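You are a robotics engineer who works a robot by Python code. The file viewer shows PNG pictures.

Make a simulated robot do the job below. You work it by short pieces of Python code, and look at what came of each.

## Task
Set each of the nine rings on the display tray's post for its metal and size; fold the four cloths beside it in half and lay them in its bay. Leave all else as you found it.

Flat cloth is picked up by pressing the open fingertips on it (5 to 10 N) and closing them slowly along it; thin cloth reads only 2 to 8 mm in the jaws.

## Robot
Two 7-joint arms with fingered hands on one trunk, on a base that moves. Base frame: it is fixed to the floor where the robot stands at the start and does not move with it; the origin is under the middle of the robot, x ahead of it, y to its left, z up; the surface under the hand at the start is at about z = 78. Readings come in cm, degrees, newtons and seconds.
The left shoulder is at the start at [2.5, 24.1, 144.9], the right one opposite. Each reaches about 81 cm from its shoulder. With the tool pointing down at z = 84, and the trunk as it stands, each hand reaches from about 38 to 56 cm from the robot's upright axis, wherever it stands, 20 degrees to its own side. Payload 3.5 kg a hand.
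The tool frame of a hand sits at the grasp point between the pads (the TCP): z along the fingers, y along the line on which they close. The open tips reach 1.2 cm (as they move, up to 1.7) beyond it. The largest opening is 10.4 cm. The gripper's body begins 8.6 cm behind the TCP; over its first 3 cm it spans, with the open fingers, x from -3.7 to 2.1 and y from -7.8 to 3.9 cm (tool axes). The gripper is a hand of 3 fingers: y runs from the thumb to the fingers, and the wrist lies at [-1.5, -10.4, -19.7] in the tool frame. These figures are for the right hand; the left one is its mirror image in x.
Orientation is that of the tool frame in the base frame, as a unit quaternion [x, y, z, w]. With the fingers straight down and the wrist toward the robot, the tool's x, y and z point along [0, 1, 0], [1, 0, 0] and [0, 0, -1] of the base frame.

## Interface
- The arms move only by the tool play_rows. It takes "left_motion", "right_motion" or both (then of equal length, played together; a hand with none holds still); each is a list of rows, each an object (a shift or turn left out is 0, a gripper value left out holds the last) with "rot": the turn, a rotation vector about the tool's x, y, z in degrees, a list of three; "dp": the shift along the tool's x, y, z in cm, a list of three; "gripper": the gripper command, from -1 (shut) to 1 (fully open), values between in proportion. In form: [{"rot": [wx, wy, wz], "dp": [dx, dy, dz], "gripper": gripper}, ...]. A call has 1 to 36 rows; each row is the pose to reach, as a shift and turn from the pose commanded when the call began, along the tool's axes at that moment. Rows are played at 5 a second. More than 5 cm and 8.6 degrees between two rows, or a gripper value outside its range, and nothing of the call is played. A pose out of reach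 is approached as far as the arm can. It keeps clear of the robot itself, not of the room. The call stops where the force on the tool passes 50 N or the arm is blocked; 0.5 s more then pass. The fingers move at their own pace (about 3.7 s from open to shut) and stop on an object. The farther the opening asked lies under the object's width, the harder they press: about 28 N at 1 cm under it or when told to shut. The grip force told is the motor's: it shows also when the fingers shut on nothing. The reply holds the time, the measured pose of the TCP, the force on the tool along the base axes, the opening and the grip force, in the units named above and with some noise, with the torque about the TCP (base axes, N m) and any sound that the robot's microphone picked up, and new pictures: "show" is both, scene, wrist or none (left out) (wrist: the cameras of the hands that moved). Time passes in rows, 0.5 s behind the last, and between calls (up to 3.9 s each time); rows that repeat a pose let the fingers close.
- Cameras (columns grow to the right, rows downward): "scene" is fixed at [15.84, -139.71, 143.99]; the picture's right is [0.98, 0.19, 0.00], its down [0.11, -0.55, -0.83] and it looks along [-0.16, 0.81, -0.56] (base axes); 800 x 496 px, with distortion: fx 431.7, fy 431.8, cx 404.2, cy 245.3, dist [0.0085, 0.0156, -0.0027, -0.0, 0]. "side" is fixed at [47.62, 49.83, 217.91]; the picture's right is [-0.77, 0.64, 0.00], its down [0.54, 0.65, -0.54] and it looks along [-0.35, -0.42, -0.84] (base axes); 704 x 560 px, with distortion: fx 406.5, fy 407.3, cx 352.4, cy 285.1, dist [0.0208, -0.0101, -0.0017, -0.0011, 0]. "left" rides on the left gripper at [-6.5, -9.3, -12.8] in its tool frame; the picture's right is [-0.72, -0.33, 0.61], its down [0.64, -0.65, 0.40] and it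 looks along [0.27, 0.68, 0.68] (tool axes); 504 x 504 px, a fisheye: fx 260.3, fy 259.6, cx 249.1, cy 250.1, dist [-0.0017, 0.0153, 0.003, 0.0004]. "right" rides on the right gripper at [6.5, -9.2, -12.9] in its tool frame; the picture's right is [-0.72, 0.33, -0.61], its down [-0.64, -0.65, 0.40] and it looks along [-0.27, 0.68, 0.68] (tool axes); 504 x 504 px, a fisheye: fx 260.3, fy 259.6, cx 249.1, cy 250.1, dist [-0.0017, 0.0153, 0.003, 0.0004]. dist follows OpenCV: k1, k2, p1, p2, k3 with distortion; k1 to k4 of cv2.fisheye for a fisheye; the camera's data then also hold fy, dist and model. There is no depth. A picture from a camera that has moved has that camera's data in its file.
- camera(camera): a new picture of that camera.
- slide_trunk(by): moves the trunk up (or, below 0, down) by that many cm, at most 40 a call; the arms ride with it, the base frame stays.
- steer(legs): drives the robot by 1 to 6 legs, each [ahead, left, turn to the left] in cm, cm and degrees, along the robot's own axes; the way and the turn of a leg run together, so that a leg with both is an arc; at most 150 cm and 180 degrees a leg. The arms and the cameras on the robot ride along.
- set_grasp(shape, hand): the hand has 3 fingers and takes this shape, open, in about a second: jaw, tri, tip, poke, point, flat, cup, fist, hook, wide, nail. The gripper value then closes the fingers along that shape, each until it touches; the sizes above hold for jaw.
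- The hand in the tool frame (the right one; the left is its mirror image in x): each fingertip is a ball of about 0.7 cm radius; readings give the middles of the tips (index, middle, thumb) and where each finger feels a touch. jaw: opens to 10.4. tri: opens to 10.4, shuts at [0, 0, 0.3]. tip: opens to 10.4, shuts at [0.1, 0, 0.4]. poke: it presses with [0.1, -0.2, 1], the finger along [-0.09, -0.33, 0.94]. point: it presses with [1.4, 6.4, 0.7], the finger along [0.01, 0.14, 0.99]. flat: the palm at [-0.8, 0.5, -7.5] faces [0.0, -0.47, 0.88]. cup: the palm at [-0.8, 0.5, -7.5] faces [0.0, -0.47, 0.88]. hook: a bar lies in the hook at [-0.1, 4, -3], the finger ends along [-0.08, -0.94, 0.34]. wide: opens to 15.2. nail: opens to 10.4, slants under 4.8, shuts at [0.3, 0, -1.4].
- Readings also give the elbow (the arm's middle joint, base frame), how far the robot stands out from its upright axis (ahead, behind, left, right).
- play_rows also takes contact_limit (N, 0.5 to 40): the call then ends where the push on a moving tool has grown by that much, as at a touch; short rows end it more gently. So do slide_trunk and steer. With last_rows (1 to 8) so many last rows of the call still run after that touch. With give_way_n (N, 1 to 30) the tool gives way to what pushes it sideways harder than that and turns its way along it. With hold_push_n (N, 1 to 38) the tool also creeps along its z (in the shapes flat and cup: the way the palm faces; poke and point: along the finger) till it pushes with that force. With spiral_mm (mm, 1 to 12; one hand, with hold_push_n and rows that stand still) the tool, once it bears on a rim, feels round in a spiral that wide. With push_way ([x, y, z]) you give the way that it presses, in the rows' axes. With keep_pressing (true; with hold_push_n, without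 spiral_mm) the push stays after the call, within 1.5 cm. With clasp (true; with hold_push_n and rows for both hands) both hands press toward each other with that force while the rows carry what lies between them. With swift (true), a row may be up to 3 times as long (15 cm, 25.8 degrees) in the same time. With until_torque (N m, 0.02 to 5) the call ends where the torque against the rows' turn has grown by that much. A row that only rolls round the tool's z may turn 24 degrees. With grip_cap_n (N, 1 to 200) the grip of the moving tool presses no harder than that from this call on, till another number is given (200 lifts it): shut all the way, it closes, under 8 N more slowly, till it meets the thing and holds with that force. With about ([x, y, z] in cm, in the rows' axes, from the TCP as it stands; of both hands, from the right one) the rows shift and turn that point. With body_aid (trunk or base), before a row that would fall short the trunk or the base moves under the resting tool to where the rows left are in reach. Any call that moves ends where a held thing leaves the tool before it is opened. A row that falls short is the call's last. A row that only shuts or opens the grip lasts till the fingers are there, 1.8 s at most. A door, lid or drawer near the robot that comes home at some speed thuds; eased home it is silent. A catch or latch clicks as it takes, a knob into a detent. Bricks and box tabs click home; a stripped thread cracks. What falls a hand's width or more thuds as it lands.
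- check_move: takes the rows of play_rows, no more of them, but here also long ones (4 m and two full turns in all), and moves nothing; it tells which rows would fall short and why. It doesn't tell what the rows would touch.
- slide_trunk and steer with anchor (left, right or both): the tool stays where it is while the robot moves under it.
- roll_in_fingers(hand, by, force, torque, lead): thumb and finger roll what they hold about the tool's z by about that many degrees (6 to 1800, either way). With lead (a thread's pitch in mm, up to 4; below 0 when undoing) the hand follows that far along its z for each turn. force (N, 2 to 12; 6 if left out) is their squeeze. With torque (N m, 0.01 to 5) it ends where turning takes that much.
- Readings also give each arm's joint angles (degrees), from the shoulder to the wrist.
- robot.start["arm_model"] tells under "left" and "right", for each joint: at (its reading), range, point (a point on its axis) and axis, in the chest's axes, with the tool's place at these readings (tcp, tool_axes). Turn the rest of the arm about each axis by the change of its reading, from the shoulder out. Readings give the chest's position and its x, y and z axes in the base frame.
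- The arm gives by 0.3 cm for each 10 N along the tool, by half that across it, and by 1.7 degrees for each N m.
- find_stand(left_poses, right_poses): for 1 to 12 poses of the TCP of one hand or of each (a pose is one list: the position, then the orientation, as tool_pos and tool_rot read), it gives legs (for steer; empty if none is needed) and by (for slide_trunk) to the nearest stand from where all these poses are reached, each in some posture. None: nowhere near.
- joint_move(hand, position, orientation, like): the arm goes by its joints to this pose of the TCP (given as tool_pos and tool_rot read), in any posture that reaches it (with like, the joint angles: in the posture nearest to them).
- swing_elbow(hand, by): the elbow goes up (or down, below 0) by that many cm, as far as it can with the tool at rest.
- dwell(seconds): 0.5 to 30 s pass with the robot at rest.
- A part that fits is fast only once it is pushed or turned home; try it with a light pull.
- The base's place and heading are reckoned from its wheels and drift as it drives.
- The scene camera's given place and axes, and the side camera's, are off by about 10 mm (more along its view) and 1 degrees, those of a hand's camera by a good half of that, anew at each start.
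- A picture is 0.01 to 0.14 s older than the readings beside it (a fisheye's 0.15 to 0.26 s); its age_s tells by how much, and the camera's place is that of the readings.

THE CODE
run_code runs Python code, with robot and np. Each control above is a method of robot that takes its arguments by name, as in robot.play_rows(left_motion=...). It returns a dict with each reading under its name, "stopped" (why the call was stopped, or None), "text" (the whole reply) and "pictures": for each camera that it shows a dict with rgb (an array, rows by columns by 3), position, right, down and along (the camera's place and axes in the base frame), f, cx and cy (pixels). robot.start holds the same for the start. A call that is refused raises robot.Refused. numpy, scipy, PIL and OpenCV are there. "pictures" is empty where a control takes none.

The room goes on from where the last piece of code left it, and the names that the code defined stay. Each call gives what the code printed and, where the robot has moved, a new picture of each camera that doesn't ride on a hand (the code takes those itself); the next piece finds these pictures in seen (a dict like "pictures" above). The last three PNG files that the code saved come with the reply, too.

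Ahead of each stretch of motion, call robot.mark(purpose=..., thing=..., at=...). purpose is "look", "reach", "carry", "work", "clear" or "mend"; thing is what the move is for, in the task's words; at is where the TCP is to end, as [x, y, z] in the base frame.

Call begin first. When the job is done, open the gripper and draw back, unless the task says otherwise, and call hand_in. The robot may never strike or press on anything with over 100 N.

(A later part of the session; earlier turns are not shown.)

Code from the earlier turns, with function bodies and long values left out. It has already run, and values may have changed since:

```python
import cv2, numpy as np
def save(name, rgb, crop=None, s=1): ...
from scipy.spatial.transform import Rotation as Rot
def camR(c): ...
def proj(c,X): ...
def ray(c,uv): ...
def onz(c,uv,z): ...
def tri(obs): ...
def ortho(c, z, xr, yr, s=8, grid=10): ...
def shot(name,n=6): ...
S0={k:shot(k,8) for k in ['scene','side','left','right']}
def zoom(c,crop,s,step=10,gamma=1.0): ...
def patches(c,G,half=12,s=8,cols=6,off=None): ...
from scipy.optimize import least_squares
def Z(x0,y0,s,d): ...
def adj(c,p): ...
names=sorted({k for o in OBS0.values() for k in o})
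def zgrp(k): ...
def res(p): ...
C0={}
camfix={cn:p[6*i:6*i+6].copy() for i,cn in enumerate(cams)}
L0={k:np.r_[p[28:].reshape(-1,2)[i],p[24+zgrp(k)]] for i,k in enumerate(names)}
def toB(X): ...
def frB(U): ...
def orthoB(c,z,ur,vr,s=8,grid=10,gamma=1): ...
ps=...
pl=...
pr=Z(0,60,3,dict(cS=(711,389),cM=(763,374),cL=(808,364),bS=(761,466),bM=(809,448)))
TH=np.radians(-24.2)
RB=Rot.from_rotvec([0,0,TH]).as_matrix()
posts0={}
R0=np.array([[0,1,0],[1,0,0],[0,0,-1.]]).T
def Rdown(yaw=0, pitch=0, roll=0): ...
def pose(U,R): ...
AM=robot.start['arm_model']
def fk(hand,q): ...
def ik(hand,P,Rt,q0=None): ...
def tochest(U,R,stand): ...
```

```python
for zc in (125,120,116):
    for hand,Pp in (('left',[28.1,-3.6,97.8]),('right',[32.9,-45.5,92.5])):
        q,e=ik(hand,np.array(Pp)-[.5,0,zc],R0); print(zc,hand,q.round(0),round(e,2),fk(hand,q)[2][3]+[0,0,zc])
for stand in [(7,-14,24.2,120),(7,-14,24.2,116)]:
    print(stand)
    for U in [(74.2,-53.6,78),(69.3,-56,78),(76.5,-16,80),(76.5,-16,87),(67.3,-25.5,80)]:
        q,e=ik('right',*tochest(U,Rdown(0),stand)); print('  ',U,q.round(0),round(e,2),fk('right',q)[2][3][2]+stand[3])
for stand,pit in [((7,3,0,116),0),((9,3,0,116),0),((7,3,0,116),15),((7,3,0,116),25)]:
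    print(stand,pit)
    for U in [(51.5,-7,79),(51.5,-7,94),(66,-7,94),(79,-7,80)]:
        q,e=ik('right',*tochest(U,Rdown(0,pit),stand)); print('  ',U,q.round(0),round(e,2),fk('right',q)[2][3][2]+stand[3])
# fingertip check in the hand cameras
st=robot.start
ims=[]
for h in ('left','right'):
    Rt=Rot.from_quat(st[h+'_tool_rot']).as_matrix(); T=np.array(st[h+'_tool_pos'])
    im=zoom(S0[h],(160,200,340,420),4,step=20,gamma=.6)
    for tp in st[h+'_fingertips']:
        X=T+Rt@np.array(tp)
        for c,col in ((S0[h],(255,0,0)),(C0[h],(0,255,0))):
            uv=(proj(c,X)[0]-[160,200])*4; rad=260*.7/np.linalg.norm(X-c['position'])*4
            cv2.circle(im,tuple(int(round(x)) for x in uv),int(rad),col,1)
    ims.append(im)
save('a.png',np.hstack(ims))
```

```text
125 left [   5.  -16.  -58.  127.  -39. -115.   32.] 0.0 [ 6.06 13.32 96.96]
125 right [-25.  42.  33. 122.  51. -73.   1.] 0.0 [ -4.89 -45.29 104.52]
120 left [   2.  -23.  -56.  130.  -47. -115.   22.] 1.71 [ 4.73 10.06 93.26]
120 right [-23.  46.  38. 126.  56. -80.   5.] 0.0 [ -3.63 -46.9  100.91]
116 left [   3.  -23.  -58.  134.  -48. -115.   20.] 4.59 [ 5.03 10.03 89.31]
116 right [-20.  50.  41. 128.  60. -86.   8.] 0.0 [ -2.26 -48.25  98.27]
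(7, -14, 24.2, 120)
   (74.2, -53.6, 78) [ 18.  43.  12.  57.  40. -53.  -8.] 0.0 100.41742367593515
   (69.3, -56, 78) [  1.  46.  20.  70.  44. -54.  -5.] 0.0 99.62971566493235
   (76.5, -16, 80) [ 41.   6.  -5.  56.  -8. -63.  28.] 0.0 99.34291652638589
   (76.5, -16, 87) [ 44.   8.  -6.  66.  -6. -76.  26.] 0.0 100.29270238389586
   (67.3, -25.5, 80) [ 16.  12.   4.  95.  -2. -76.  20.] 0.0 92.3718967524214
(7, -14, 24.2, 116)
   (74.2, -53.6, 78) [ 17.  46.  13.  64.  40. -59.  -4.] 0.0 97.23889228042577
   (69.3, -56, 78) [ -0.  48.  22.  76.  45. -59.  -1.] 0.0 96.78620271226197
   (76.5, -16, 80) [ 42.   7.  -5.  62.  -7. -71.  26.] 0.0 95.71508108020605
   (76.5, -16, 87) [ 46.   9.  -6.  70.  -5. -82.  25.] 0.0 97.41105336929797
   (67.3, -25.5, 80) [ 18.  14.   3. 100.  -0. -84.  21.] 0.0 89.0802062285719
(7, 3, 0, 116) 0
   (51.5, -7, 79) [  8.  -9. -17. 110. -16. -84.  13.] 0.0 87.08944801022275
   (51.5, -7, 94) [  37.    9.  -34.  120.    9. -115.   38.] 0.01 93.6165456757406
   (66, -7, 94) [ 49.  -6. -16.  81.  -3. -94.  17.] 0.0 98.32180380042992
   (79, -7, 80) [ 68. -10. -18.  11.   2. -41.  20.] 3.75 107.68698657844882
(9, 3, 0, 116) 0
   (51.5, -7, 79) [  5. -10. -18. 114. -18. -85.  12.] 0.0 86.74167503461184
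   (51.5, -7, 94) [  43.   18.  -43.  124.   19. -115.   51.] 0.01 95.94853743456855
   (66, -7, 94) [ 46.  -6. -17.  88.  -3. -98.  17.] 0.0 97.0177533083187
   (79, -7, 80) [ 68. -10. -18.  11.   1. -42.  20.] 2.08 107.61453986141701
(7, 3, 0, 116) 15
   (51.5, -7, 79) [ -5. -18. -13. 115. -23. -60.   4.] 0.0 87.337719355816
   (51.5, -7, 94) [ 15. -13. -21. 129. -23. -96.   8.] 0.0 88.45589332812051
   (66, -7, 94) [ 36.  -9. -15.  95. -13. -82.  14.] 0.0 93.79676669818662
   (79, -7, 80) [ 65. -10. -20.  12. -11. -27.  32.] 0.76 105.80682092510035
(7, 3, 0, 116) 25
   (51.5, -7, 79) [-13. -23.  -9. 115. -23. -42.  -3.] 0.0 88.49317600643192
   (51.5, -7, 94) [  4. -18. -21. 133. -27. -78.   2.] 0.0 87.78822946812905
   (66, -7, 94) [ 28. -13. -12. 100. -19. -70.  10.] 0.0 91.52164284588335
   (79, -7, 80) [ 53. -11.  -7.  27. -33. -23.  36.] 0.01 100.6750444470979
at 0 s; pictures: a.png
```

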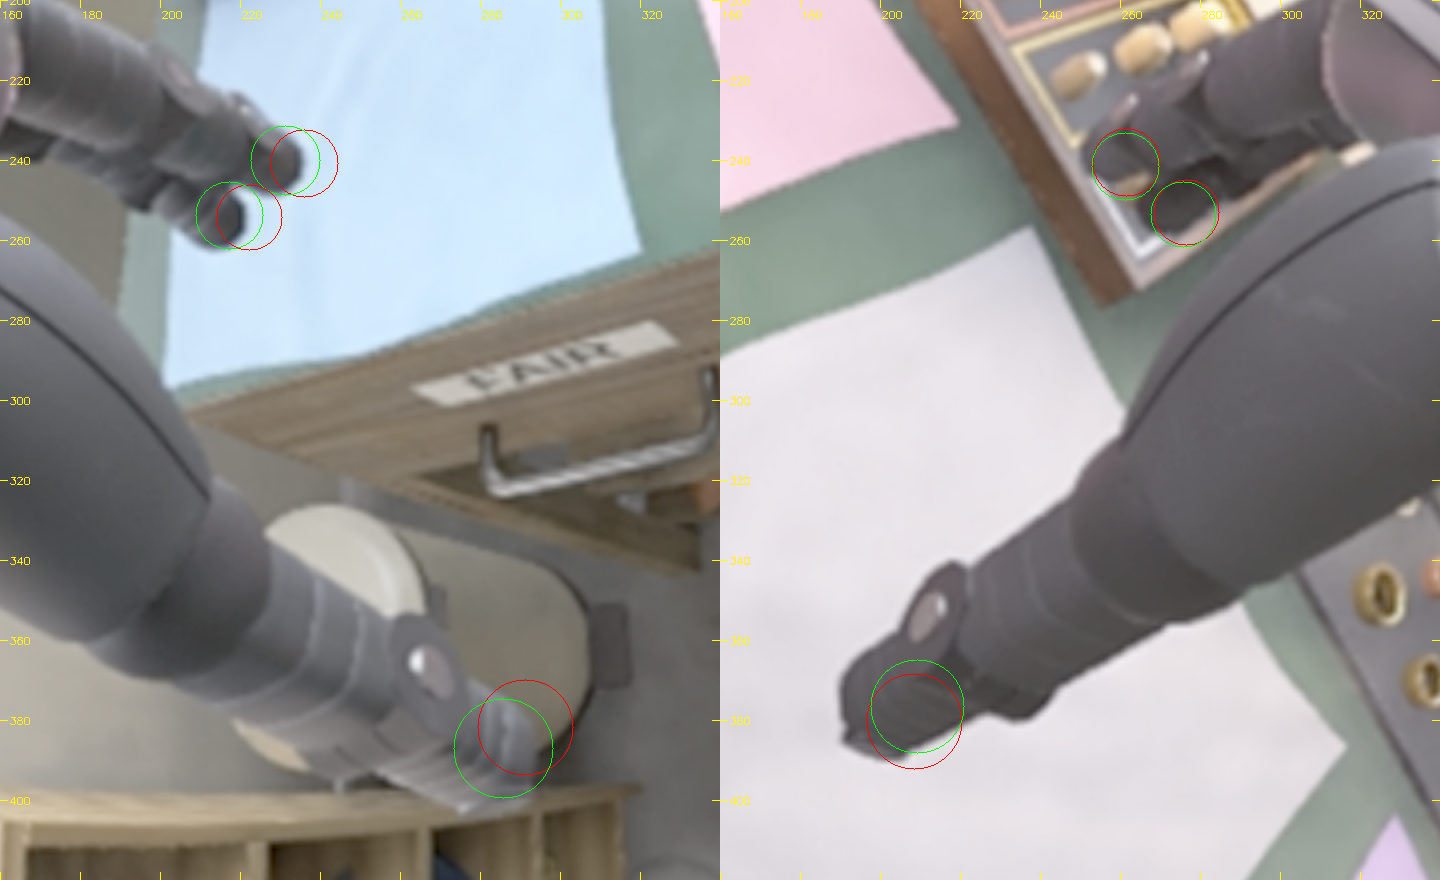

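```python
from scipy.spatial.transform import Slerp
ST=dict(robot.start)
def upd(r):
    for k,v in r.items():
        if k not in('pictures','text'): ST[k]=v
    return r
def cur(h): return toB(ST[h+'_tool_pos']), Rot.from_quat(ST[h+'_tool_rot']).as_matrix()
def ypr(R):
    return Rot.from_matrix(RB.T@R@R0.T).as_euler('ZYX',degrees=True)*[1,-1,1]
def rep(r,hands=('right',)):
    print('t',r.get('time_s'),'stopped:',r.get('stopped'))
    for h in hands:
        U,R=cur(h); print(' ',h,'U',U,'ypr',ypr(R),'F',toB(ST[h+'_ft_force']),'open',ST[h+'_opening'],'grip',ST[h+'_finger_force'],'tips',ST[h+'_fingertips'],'q',ST[h+'_joint angles'])
def mkrows(h,poses,grips=None):
    U0,Rc=cur(h); rows=[]
    for i,(U,R) in enumerate(poses):
        row=dict(dp=[float(x) for x in Rc.T@frB(np.asarray(U)-U0)],rot=[float(x) for x in np.degrees(Rot.from_matrix(Rc.T@R).as_rotvec())])
        if grips is not None and grips[i] is not None: row['gripper']=float(grips[i])
        rows.append(row)
    return rows
def curve(pts,rad=3):
    pts=[np.asarray(p,float) for p in pts]; out=[pts[0]]
    for i in range(1,len(pts)-1):
        a,b,c=pts[i-1],pts[i],pts[i+1]; la,lc=np.linalg.norm(a-b),np.linalg.norm(c-b)
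        if la<1e-6 or lc<1e-6: continue
        p0=b+(a-b)/la*min(rad,la/2); p1=b+(c-b)/lc*min(rad,lc/2)
        out+=[(1-t)**2*p0+2*t*(1-t)*b+t*t*p1 for t in np.linspace(0,1,9)]
    out.append(pts[-1]); out=np.array(out)
    s=np.r_[0,np.cumsum(np.linalg.norm(np.diff(out,axis=0),axis=1))]; return out,s
def ease(t): return .35*t+.65*(1-np.cos(np.pi*t))/2
def path(h,pts,R=None,step=3.,n=None,rad=3,rotstep=5.,start=None):
    U0,Rc=cur(h) if start is None else start
    R=Rc if R is None else R
    out,s=curve([U0]+list(pts),rad)
    ang=np.degrees(Rot.from_matrix(Rc.T@R).magnitude())
    if n is None: n=int(max(2,np.ceil(s[-1]/step),np.ceil(ang/rotstep)))
    sl=Slerp([0,1],Rot.from_matrix([Rc,R])); res=[]
    for t in ease(np.arange(1,n+1)/n):
        t=min(t,1.); res.append((np.array([np.interp(t*s[-1],s,out[:,k]) for k in range(3)]),sl(t).as_matrix()))
    return res
def mark(p,thing,U): robot.mark(purpose=p,thing=thing,at=[float(round(x,1)) for x in frB(U)])
Rl=Rot.from_rotvec([0,-np.radians(15),0]).as_matrix()@R0
for zc in (145,130,117):
    q,e=ik('left',np.array([40,18,96])-[.5,0,zc],Rl); print(zc,q.round(0),round(e,2))
    q,e=ik('right',*tochest((60,-40,92),Rdown(0),(7,-14,24.2,zc))); print(zc,'R',q.round(0),round(e,2))
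mark('reach','rings',toB([33.6,-61,92.5]))
r=upd(robot.steer(legs=[[0.8,-15.4,0]])); print(r['text'])
```

```text
145 [ 14.  40. -63. 105. -23. -57.  81.] 0.0
145 R [ -7.  15.  19.  89.  12. -50.   7.] 0.0
130 [ 19.  45. -52. 132.  -4. -78.  65.] 0.0
130 R [ -8.  26.  21. 115.  19. -77.  17.] 0.0
117 [  29.   36.  -35.  144.   13. -103.   51.] 0.23
117 R [ -0.  42.  22. 126.  33. -98.  28.] 0.0
time_s: 1.7
left_tool_pos: [29.0, -18.83, 97.79]
left_tool_rot: [0.708, 0.706, 0.001, -0.001]
left_ft_force: [0.2, 0.8, -0.1]
left_torque: [-0.13, 0.05, -0.08]
left_opening: 10.35
left_finger_force: 0.0
left_shape: jaw
left_fingertips: [[-0.59, 5.85, 0.3], [1.07, 5.85, 0.37], [-0.02, -5.91, 0.18]]
left_joint angles: [12.3, 6.1, -72.1, 102.5, -22.3, -88.7, 71.3]
left_elbow: [10.3, 9.5, 115.4]
right_tool_pos: [33.75, -60.75, 92.46]
right_tool_rot: [0.708, 0.706, 0.0, 0.0]
right_ft_force: [-0.4, 0.4, 0.3]
right_torque: [-0.06, -0.02, -0.03]
right_opening: 10.35
right_finger_force: 0.0
right_shape: jaw
right_fingertips: [[0.65, 5.75, 0.36], [-1.06, 5.91, 0.38], [0.05, -5.85, 0.14]]
right_joint angles: [-19.0, 31.0, 13.7, 91.4, 44.1, -42.8, -16.3]
right_elbow: [-2.7, -55.3, 120.0]
trunk travel left (down, up): [-54.3, 21.1]
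robot x, y, heading: [0.92, -14.98, -0.1]
stands out: [41.0, 24.0, 31.0, 52.0]
chest position: [1.38, -15.22, 144.94]
chest axes: [[0.9999, -0.0018, -0.0133], [0.0018, 1.0, 0.0011], [0.0133, -0.0011, 0.9999]]
at 2 s; pictures: scene, side
```

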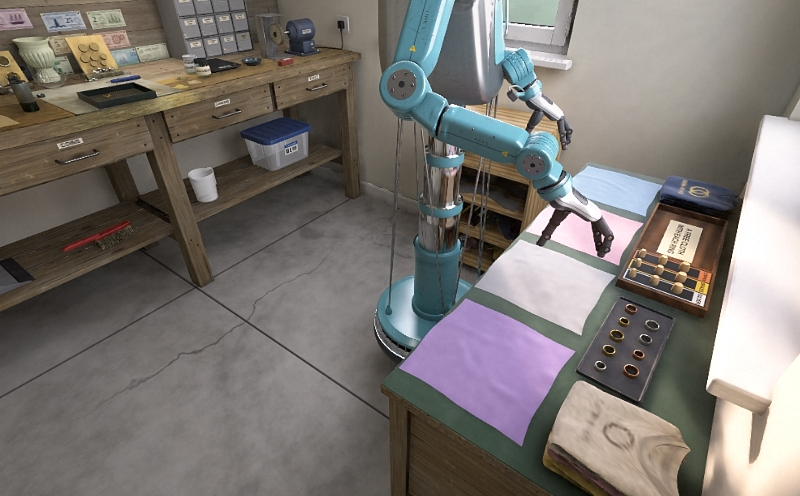

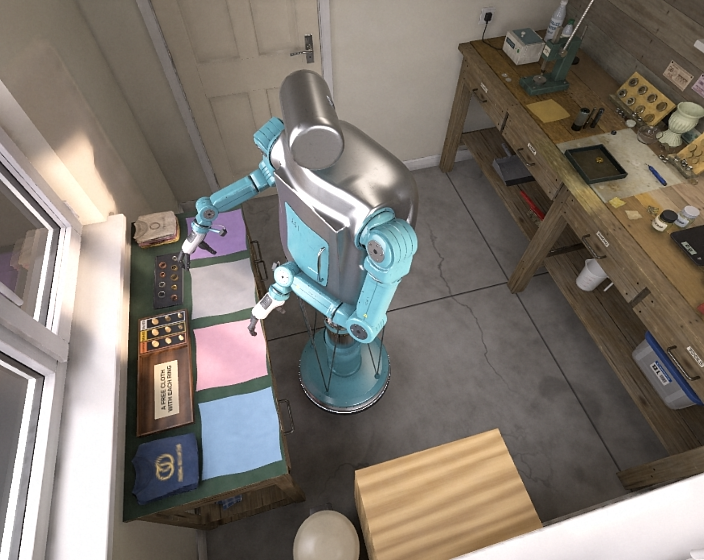

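```python
VIEWS=[]
def snap(h,n=4,tag=''):
    c=shot(h,n); c['hand']=h; c['tool']=cur(h); c['tag']=tag; c['tips']=np.array(ST[h+'_fingertips']); c['open']=ST[h+'_opening']; c['base']=list(ST['robot x, y, heading'])
    VIEWS.append(c); return c
def G(op): return op/10.4*2-1
snap('right',tag='after steer'); snap('left',tag='after steer')
UR=np.array([63.,-39,91]); UL=toB([46.9,3,93])
pr_=path('right',[UR],Rdown(0),n=11); pl_=path('left',[UL],Rl,n=11)
print(robot.check_move(left_motion=mkrows('left',pl_),right_motion=mkrows('right',pr_))['text'])
for zc in (145,118):
    print(ik('left',frB(UL)-[1.4,-15.2,zc],Rl), ik('right',frB(UR)-[1.4,-15.2,zc],Rdown(0)))
save('a.png',np.hstack([VIEWS[1]['rgb'],VIEWS[0]['rgb']]),s=1.6)
```

```text
every row is in reach
left fingertips at the last pose, as now bent (base frame): [[52.5, 2.5, 94.2], [52.7, 4.2, 94.1], [41.2, 3.1, 91.2]]
right fingertips at the last pose, as now bent (base frame): [[47.0, -63.1, 90.8], [46.4, -64.7, 90.7], [36.1, -58.9, 90.9]]
(array([ 20.  ,  32.71, -61.91,  88.02, -20.02, -47.3 ,  79.7 ]), np.float64(0.0007483760390812294)) (array([ -0.8 ,  16.48,  17.3 ,  79.74,  12.15, -47.37,   6.45]), np.float64(0.0008749150005778316))
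(array([ 31.21,  38.45, -40.96, 129.71,  11.92, -88.19,  52.42]), np.float64(0.0009676659626639967)) (array([  4.16,  39.82,  17.93, 118.38,  28.75, -93.69,  24.52]), np.float64(0.0010923078590620756))
at 2 s; pictures: scene, side, a.png
```

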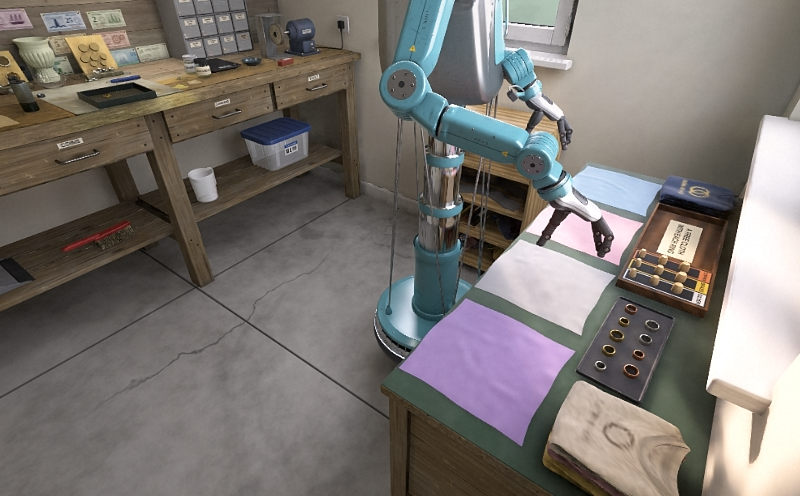

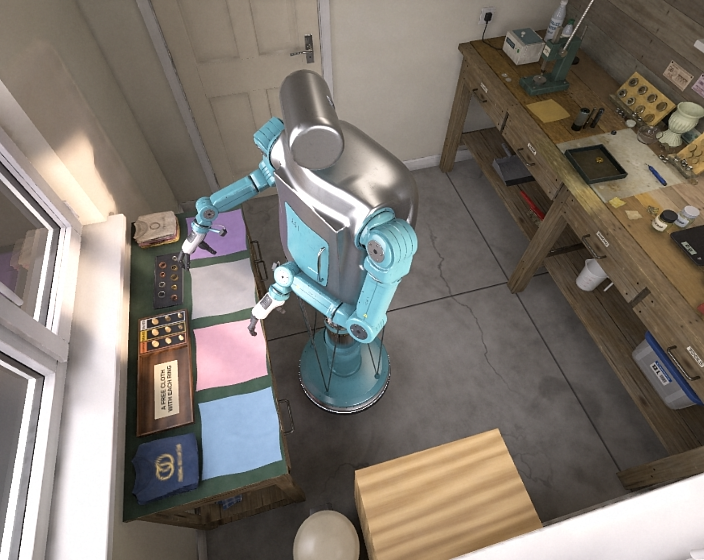

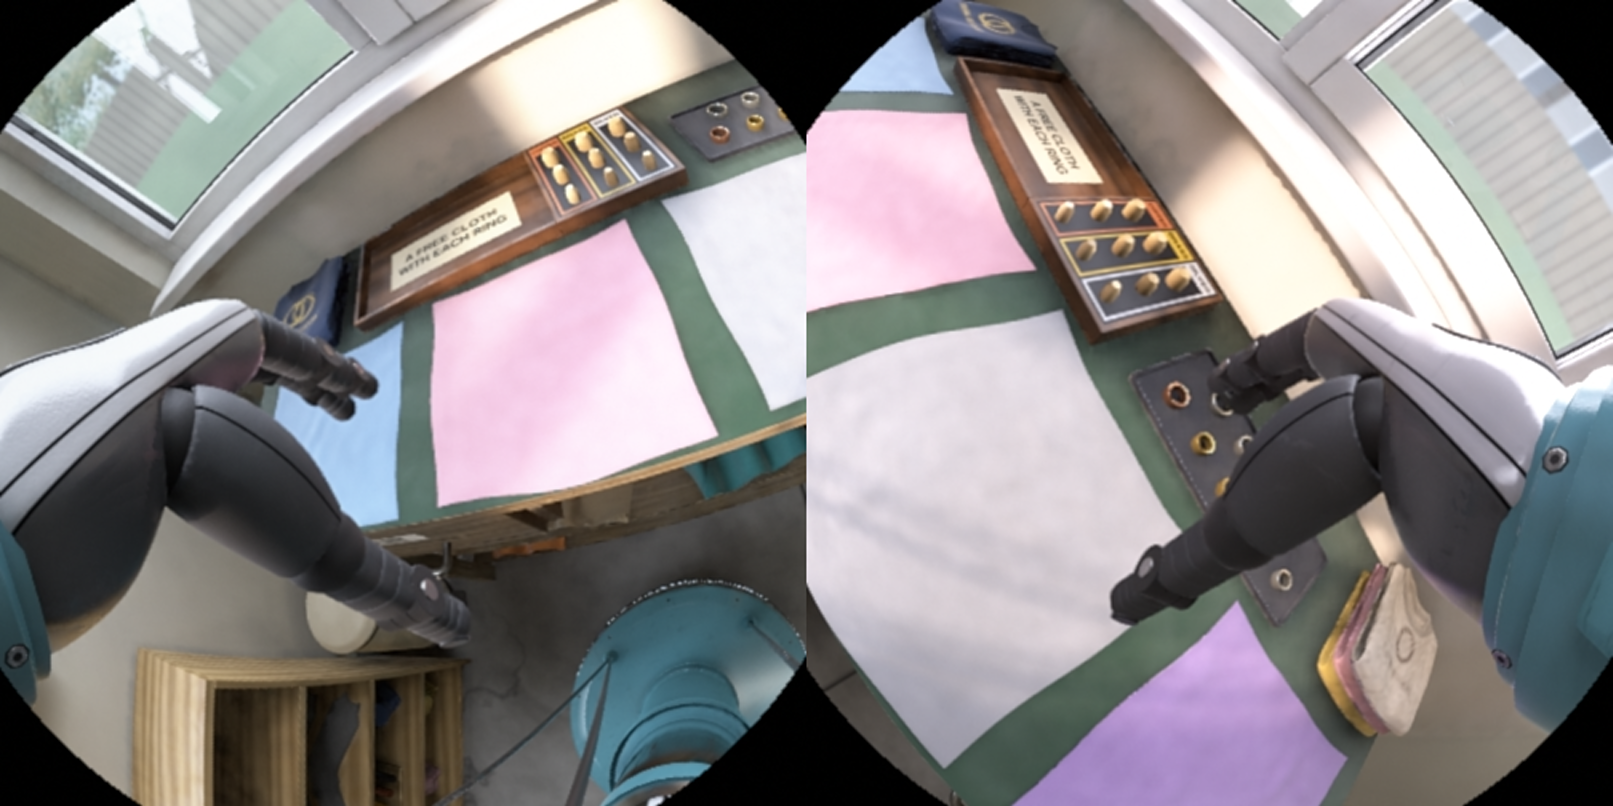

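```python
mark('reach','rings',UR)
r=upd(robot.set_grasp(shape='nail',hand='right')); rep(r)
pr_=path('right',[UR],Rdown(0),n=11); pl_=path('left',[UL],Rl,n=11)
r=upd(robot.play_rows(left_motion=mkrows('left',pl_),right_motion=mkrows('right',pr_,[G(4.0)]*11))); rep(r,('left','right'))
r=upd(robot.slide_trunk(by=-27,anchor='both')); print(r['text']); rep(r,('left','right'))
a=snap('right',tag='pre'); b=snap('left',tag='rest')
save('a.png',a['rgb'],s=2.2)
```

```text
t 2.6 stopped: None
  right U [ 55.65 -41.55  92.52] ypr [24.04  0.   -0.16] F [ 0.08 -0.18  0.4 ] open 10.34 grip 0.1 tips [[0.04, 5.79, 0.33], [-0.91, -0.42, -4.18], [0.05, -5.85, 0.14]] q [-19.0, 31.0, 13.7, 91.4, 44.1, -42.8, -16.3]
t 5.4 stopped: None
  left U [41.56 22.03 93.05] ypr [24.06 14.79 -0.14] F [-0.18 -0.08 -0.2 ] open 10.35 grip 0.1 tips [[-0.59, 5.85, 0.3], [1.07, 5.85, 0.37], [-0.02, -5.91, 0.18]] q [20.0, 32.5, -60.4, 88.1, -19.5, -46.8, 78.3]
  right U [ 62.95 -39.    90.97] ypr [ 0.21 -0.19  0.12] F [ 0.11 -0.5   0.7 ] open 4.06 grip 0.1 tips [[0.09, 2.68, -1.37], [-0.95, -0.39, -4.68], [0.03, -2.75, -1.61]] q [0.0, 17.2, 16.5, 79.4, 12.7, -47.4, 6.9]
time_s: 10.0
left_tool_pos: [46.85, 3.03, 93.11]
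left_tool_rot: [0.701, 0.701, 0.09, 0.093]
left_ft_force: [-0.1, 0.3, -0.4]
left_torque: [-0.02, -0.06, -0.03]
left_opening: 10.35
left_finger_force: 0.1
left_shape: jaw
left_fingertips: [[-0.59, 5.85, 0.3], [1.07, 5.85, 0.37], [-0.02, -5.91, 0.18]]
left_joint angles: [41.0, 45.5, -47.5, 140.4, 12.1, -92.7, 61.8]
left_elbow: [22.1, 28.9, 99.5]
right_tool_pos: [41.42, -61.38, 91.11]
right_tool_rot: [0.838, 0.545, 0.0, -0.001]
right_ft_force: [0.5, -0.3, 0.5]
right_torque: [0.05, 0.12, 0.0]
right_opening: 4.06
right_finger_force: 0.1
right_shape: nail
right_fingertips: [[0.09, 2.68, -1.37], [-0.95, -0.39, -4.68], [0.03, -2.75, -1.61]]
right_joint angles: [8.0, 30.9, 29.7, 127.4, 27.2, -100.5, 15.3]
right_elbow: [10.4, -55.9, 92.4]
trunk travel left (down, up): [-27.3, 48.1]
robot x, y, heading: [0.92, -15.02, -0.1]
stands out: [53.0, 24.0, 52.0, 50.0]
chest position: [6.24, -15.12, 117.91]
chest axes: [[0.9887, -0.0018, -0.1496], [0.0018, 1.0, 0.0], [0.1496, -0.0002, 0.9887]]
t 10.0 stopped: None
  left U [41.49 21.97 93.11] ypr [24.23 14.87 -0.25] F [-0.21  0.23 -0.4 ] open 10.35 grip 0.1 tips [[-0.59, 5.85, 0.3], [1.07, 5.85, 0.37], [-0.02, -5.91, 0.18]] q [41.0, 45.5, -47.5, 140.4, 12.1, -92.7, 61.8]
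  right U [ 62.94 -39.01  91.11] ypr [ 0.28 -0.1   0.06] F [ 0.58 -0.07  0.5 ] open 4.06 grip 0.1 tips [[0.09, 2.68, -1.37], [-0.95, -0.39, -4.68], [0.03, -2.75, -1.61]] q [8.0, 30.9, 29.7, 127.4, 27.2, -100.5, 15.3]
at 10 s; pictures: scene, side, a.png
```

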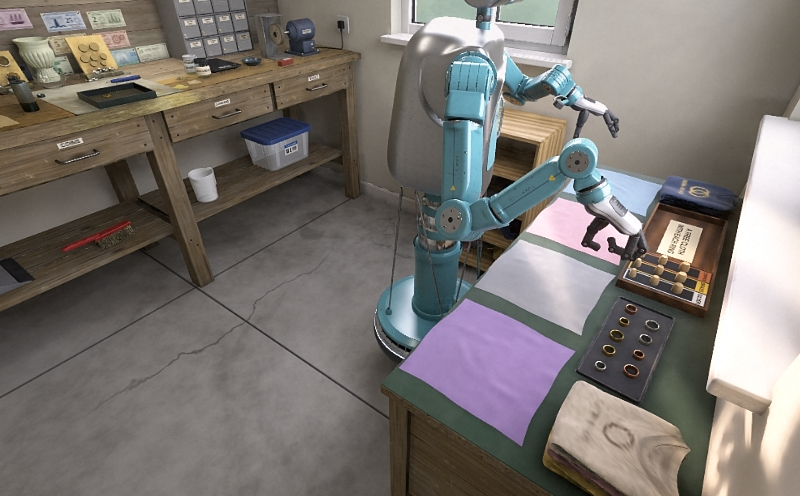

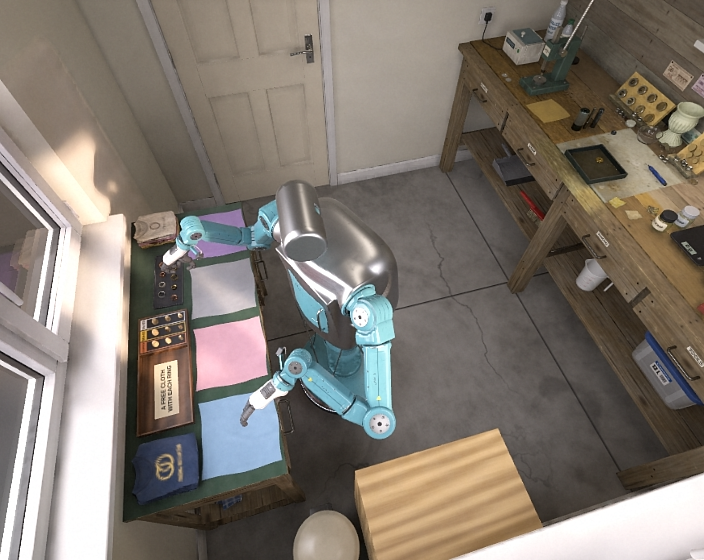

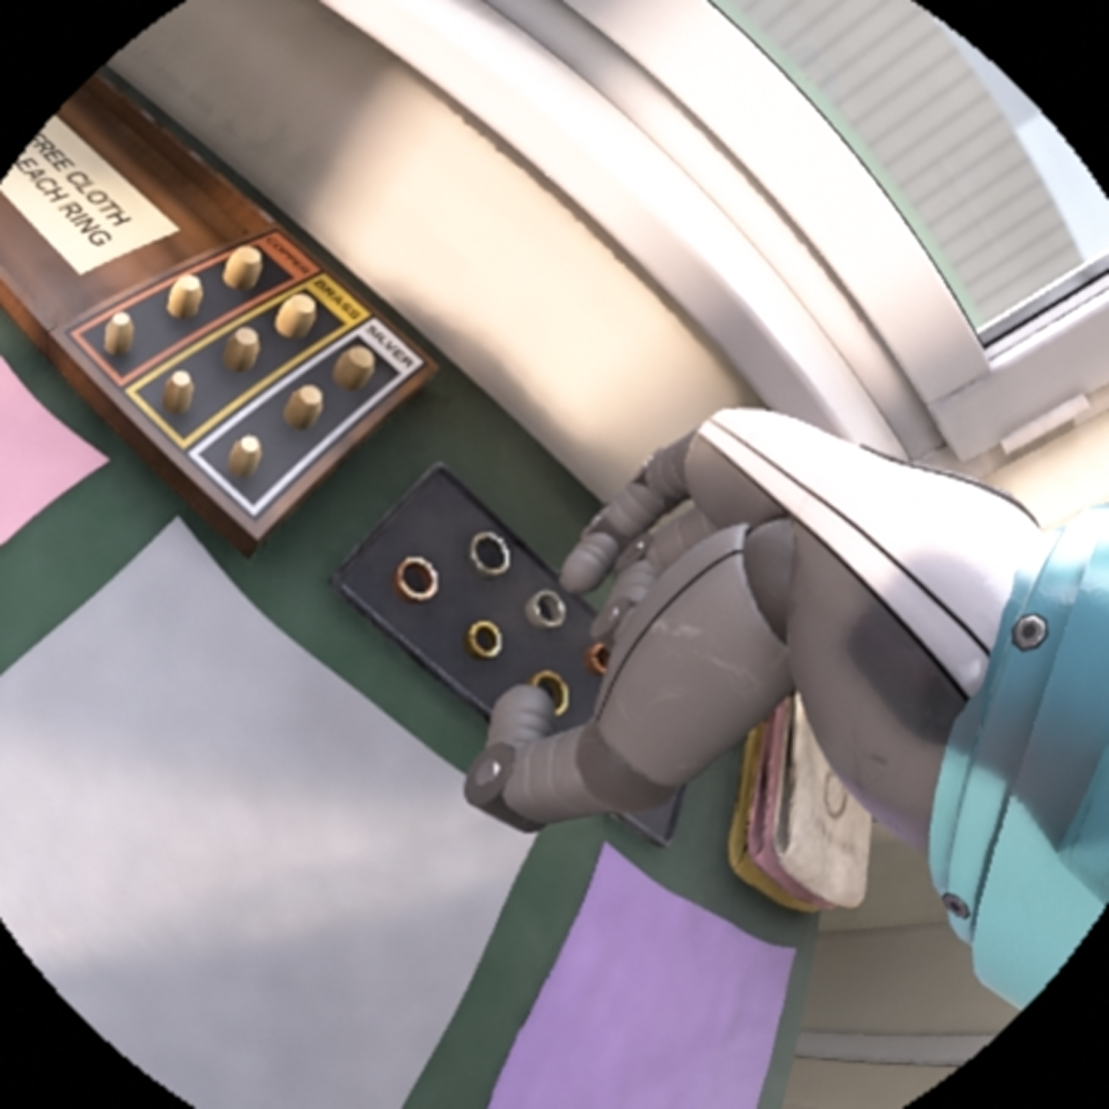

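```python
sc=shot('scene',6); scA=adj(sc,camfix['scene'])
im=zoom(sc,(565,180,665,280),9,gamma=.6)
def draw(im,c,Ub,crop,s,col=(0,255,0),rad=0):
    for U in np.atleast_2d(Ub):
        X=frB(U); uv=(proj(c,X)[0]-crop[:2])*s
        if rad: cv2.circle(im,tuple(int(round(x)) for x in uv),int(c['f']*rad/np.linalg.norm(X-c['position'])*s),col,1)
        else: cv2.drawMarker(im,tuple(int(round(x)) for x in uv),col,cv2.MARKER_CROSS,7,1)
def toolpt(h,p,tool=None):
    U,R=cur(h) if tool is None else tool
    return U+toB(np.asarray(p,float)@R.T)
draw(im,scA,toolpt('right',[[0,y,z] for y in range(-8,7,2) for z in range(-10,1,2)]),(565,180),9)
draw(im,scA,toolpt('right',ST['right_fingertips']),(565,180),9,(255,0,0),.7)
save('a.png',im)
save('b.png',zoom(VIEWS[2],(0,90,210,260),5.5,gamma=.8))
save('c.png',zoom(VIEWS[2],(140,200,320,400),5.5,gamma=.7))
```

```text
at 10 s; pictures: a.png, b.png, c.png
```

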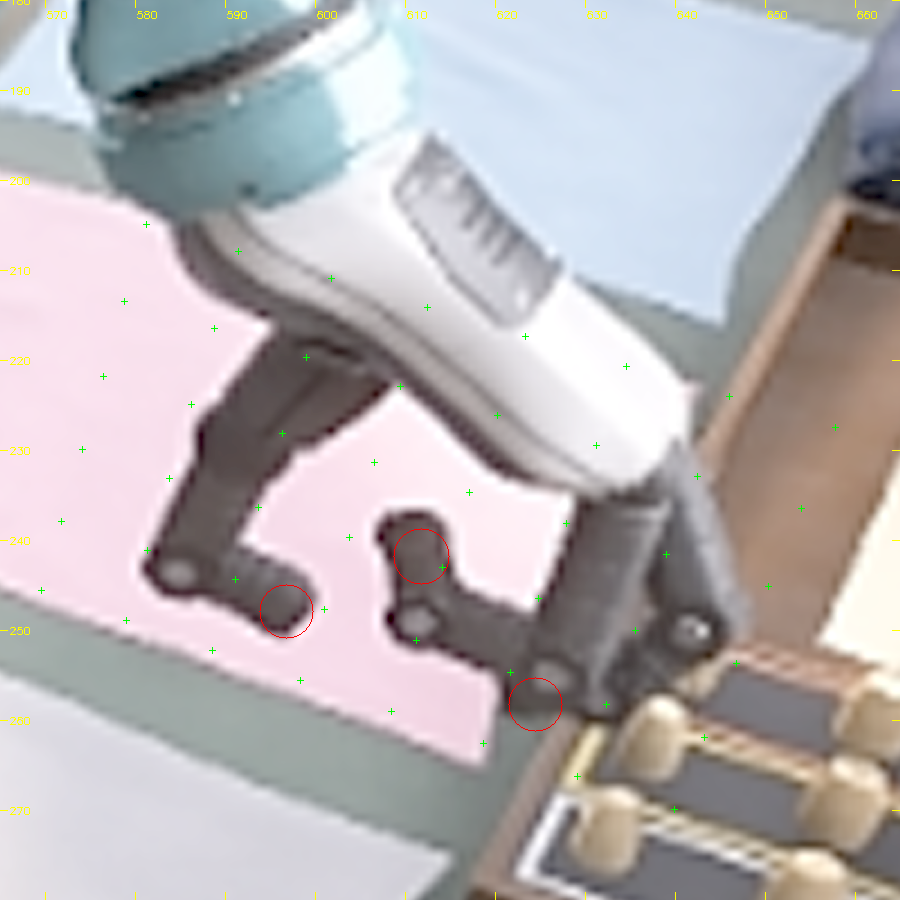

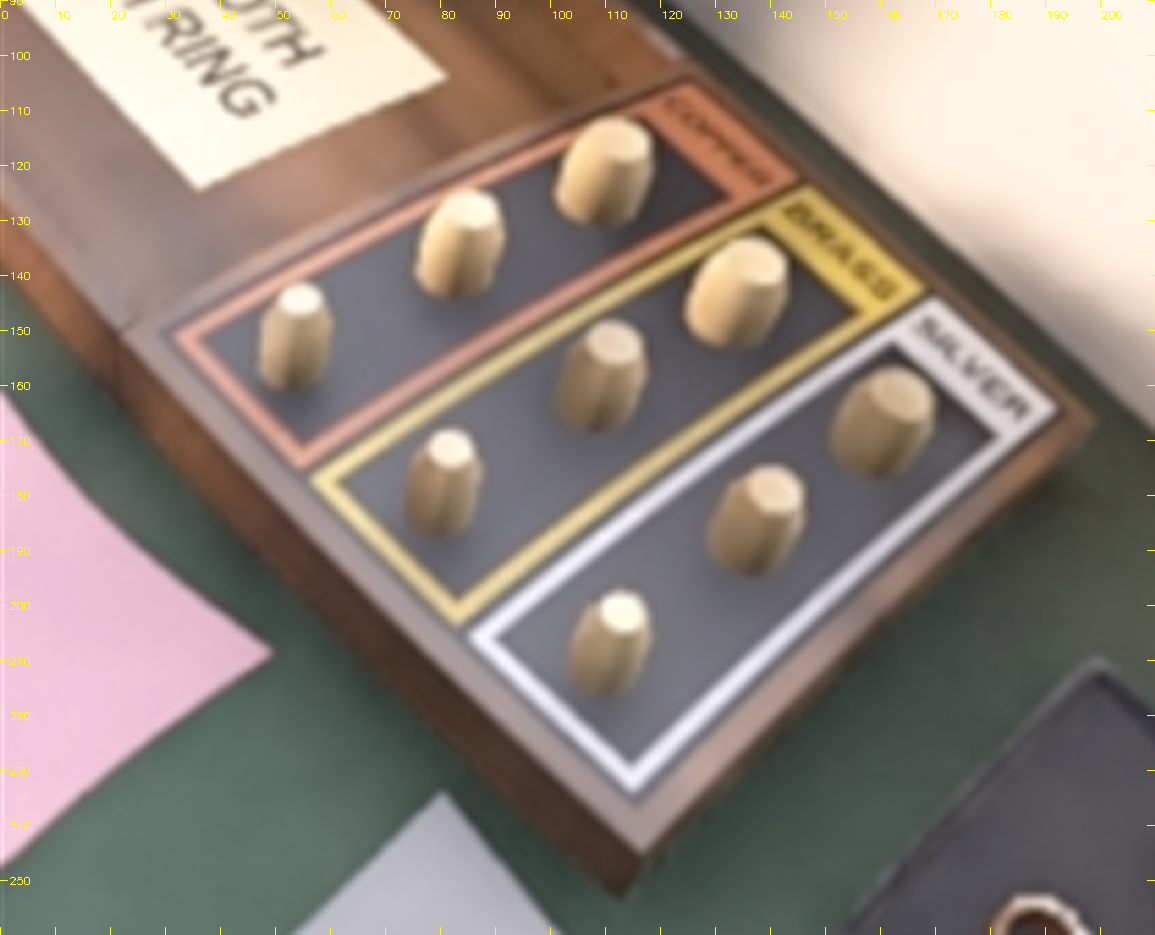

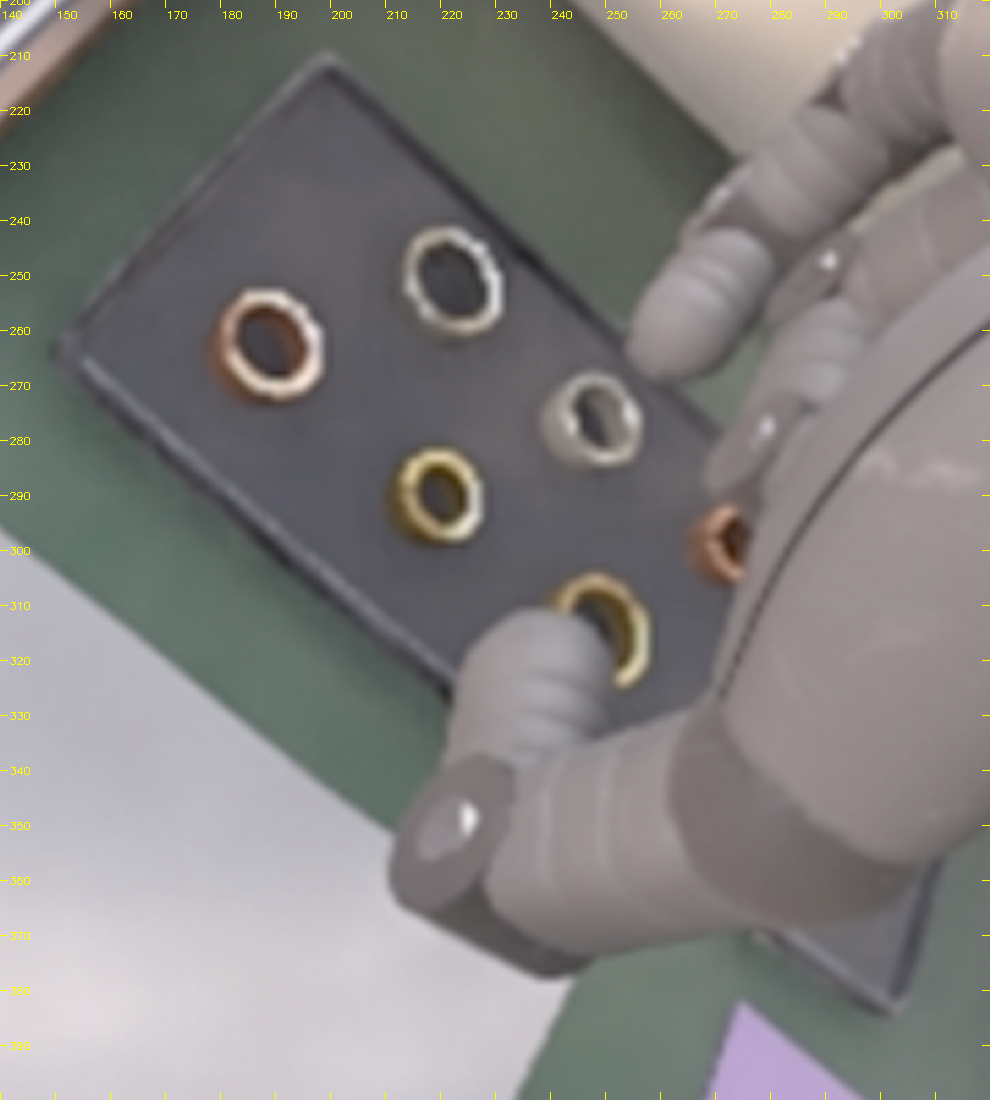

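```python
save('a.png',zoom(VIEWS[0],(110,85,290,235),6.4,gamma=.8))
save('b.png',zoom(VIEWS[0],(190,210,340,400),5.5,gamma=.7))
save('c.png',zoom(VIEWS[3],(200,60,504,360),3.6,gamma=.8,step=20))
```

```text
at 10 s; pictures: a.png, b.png, c.png
```

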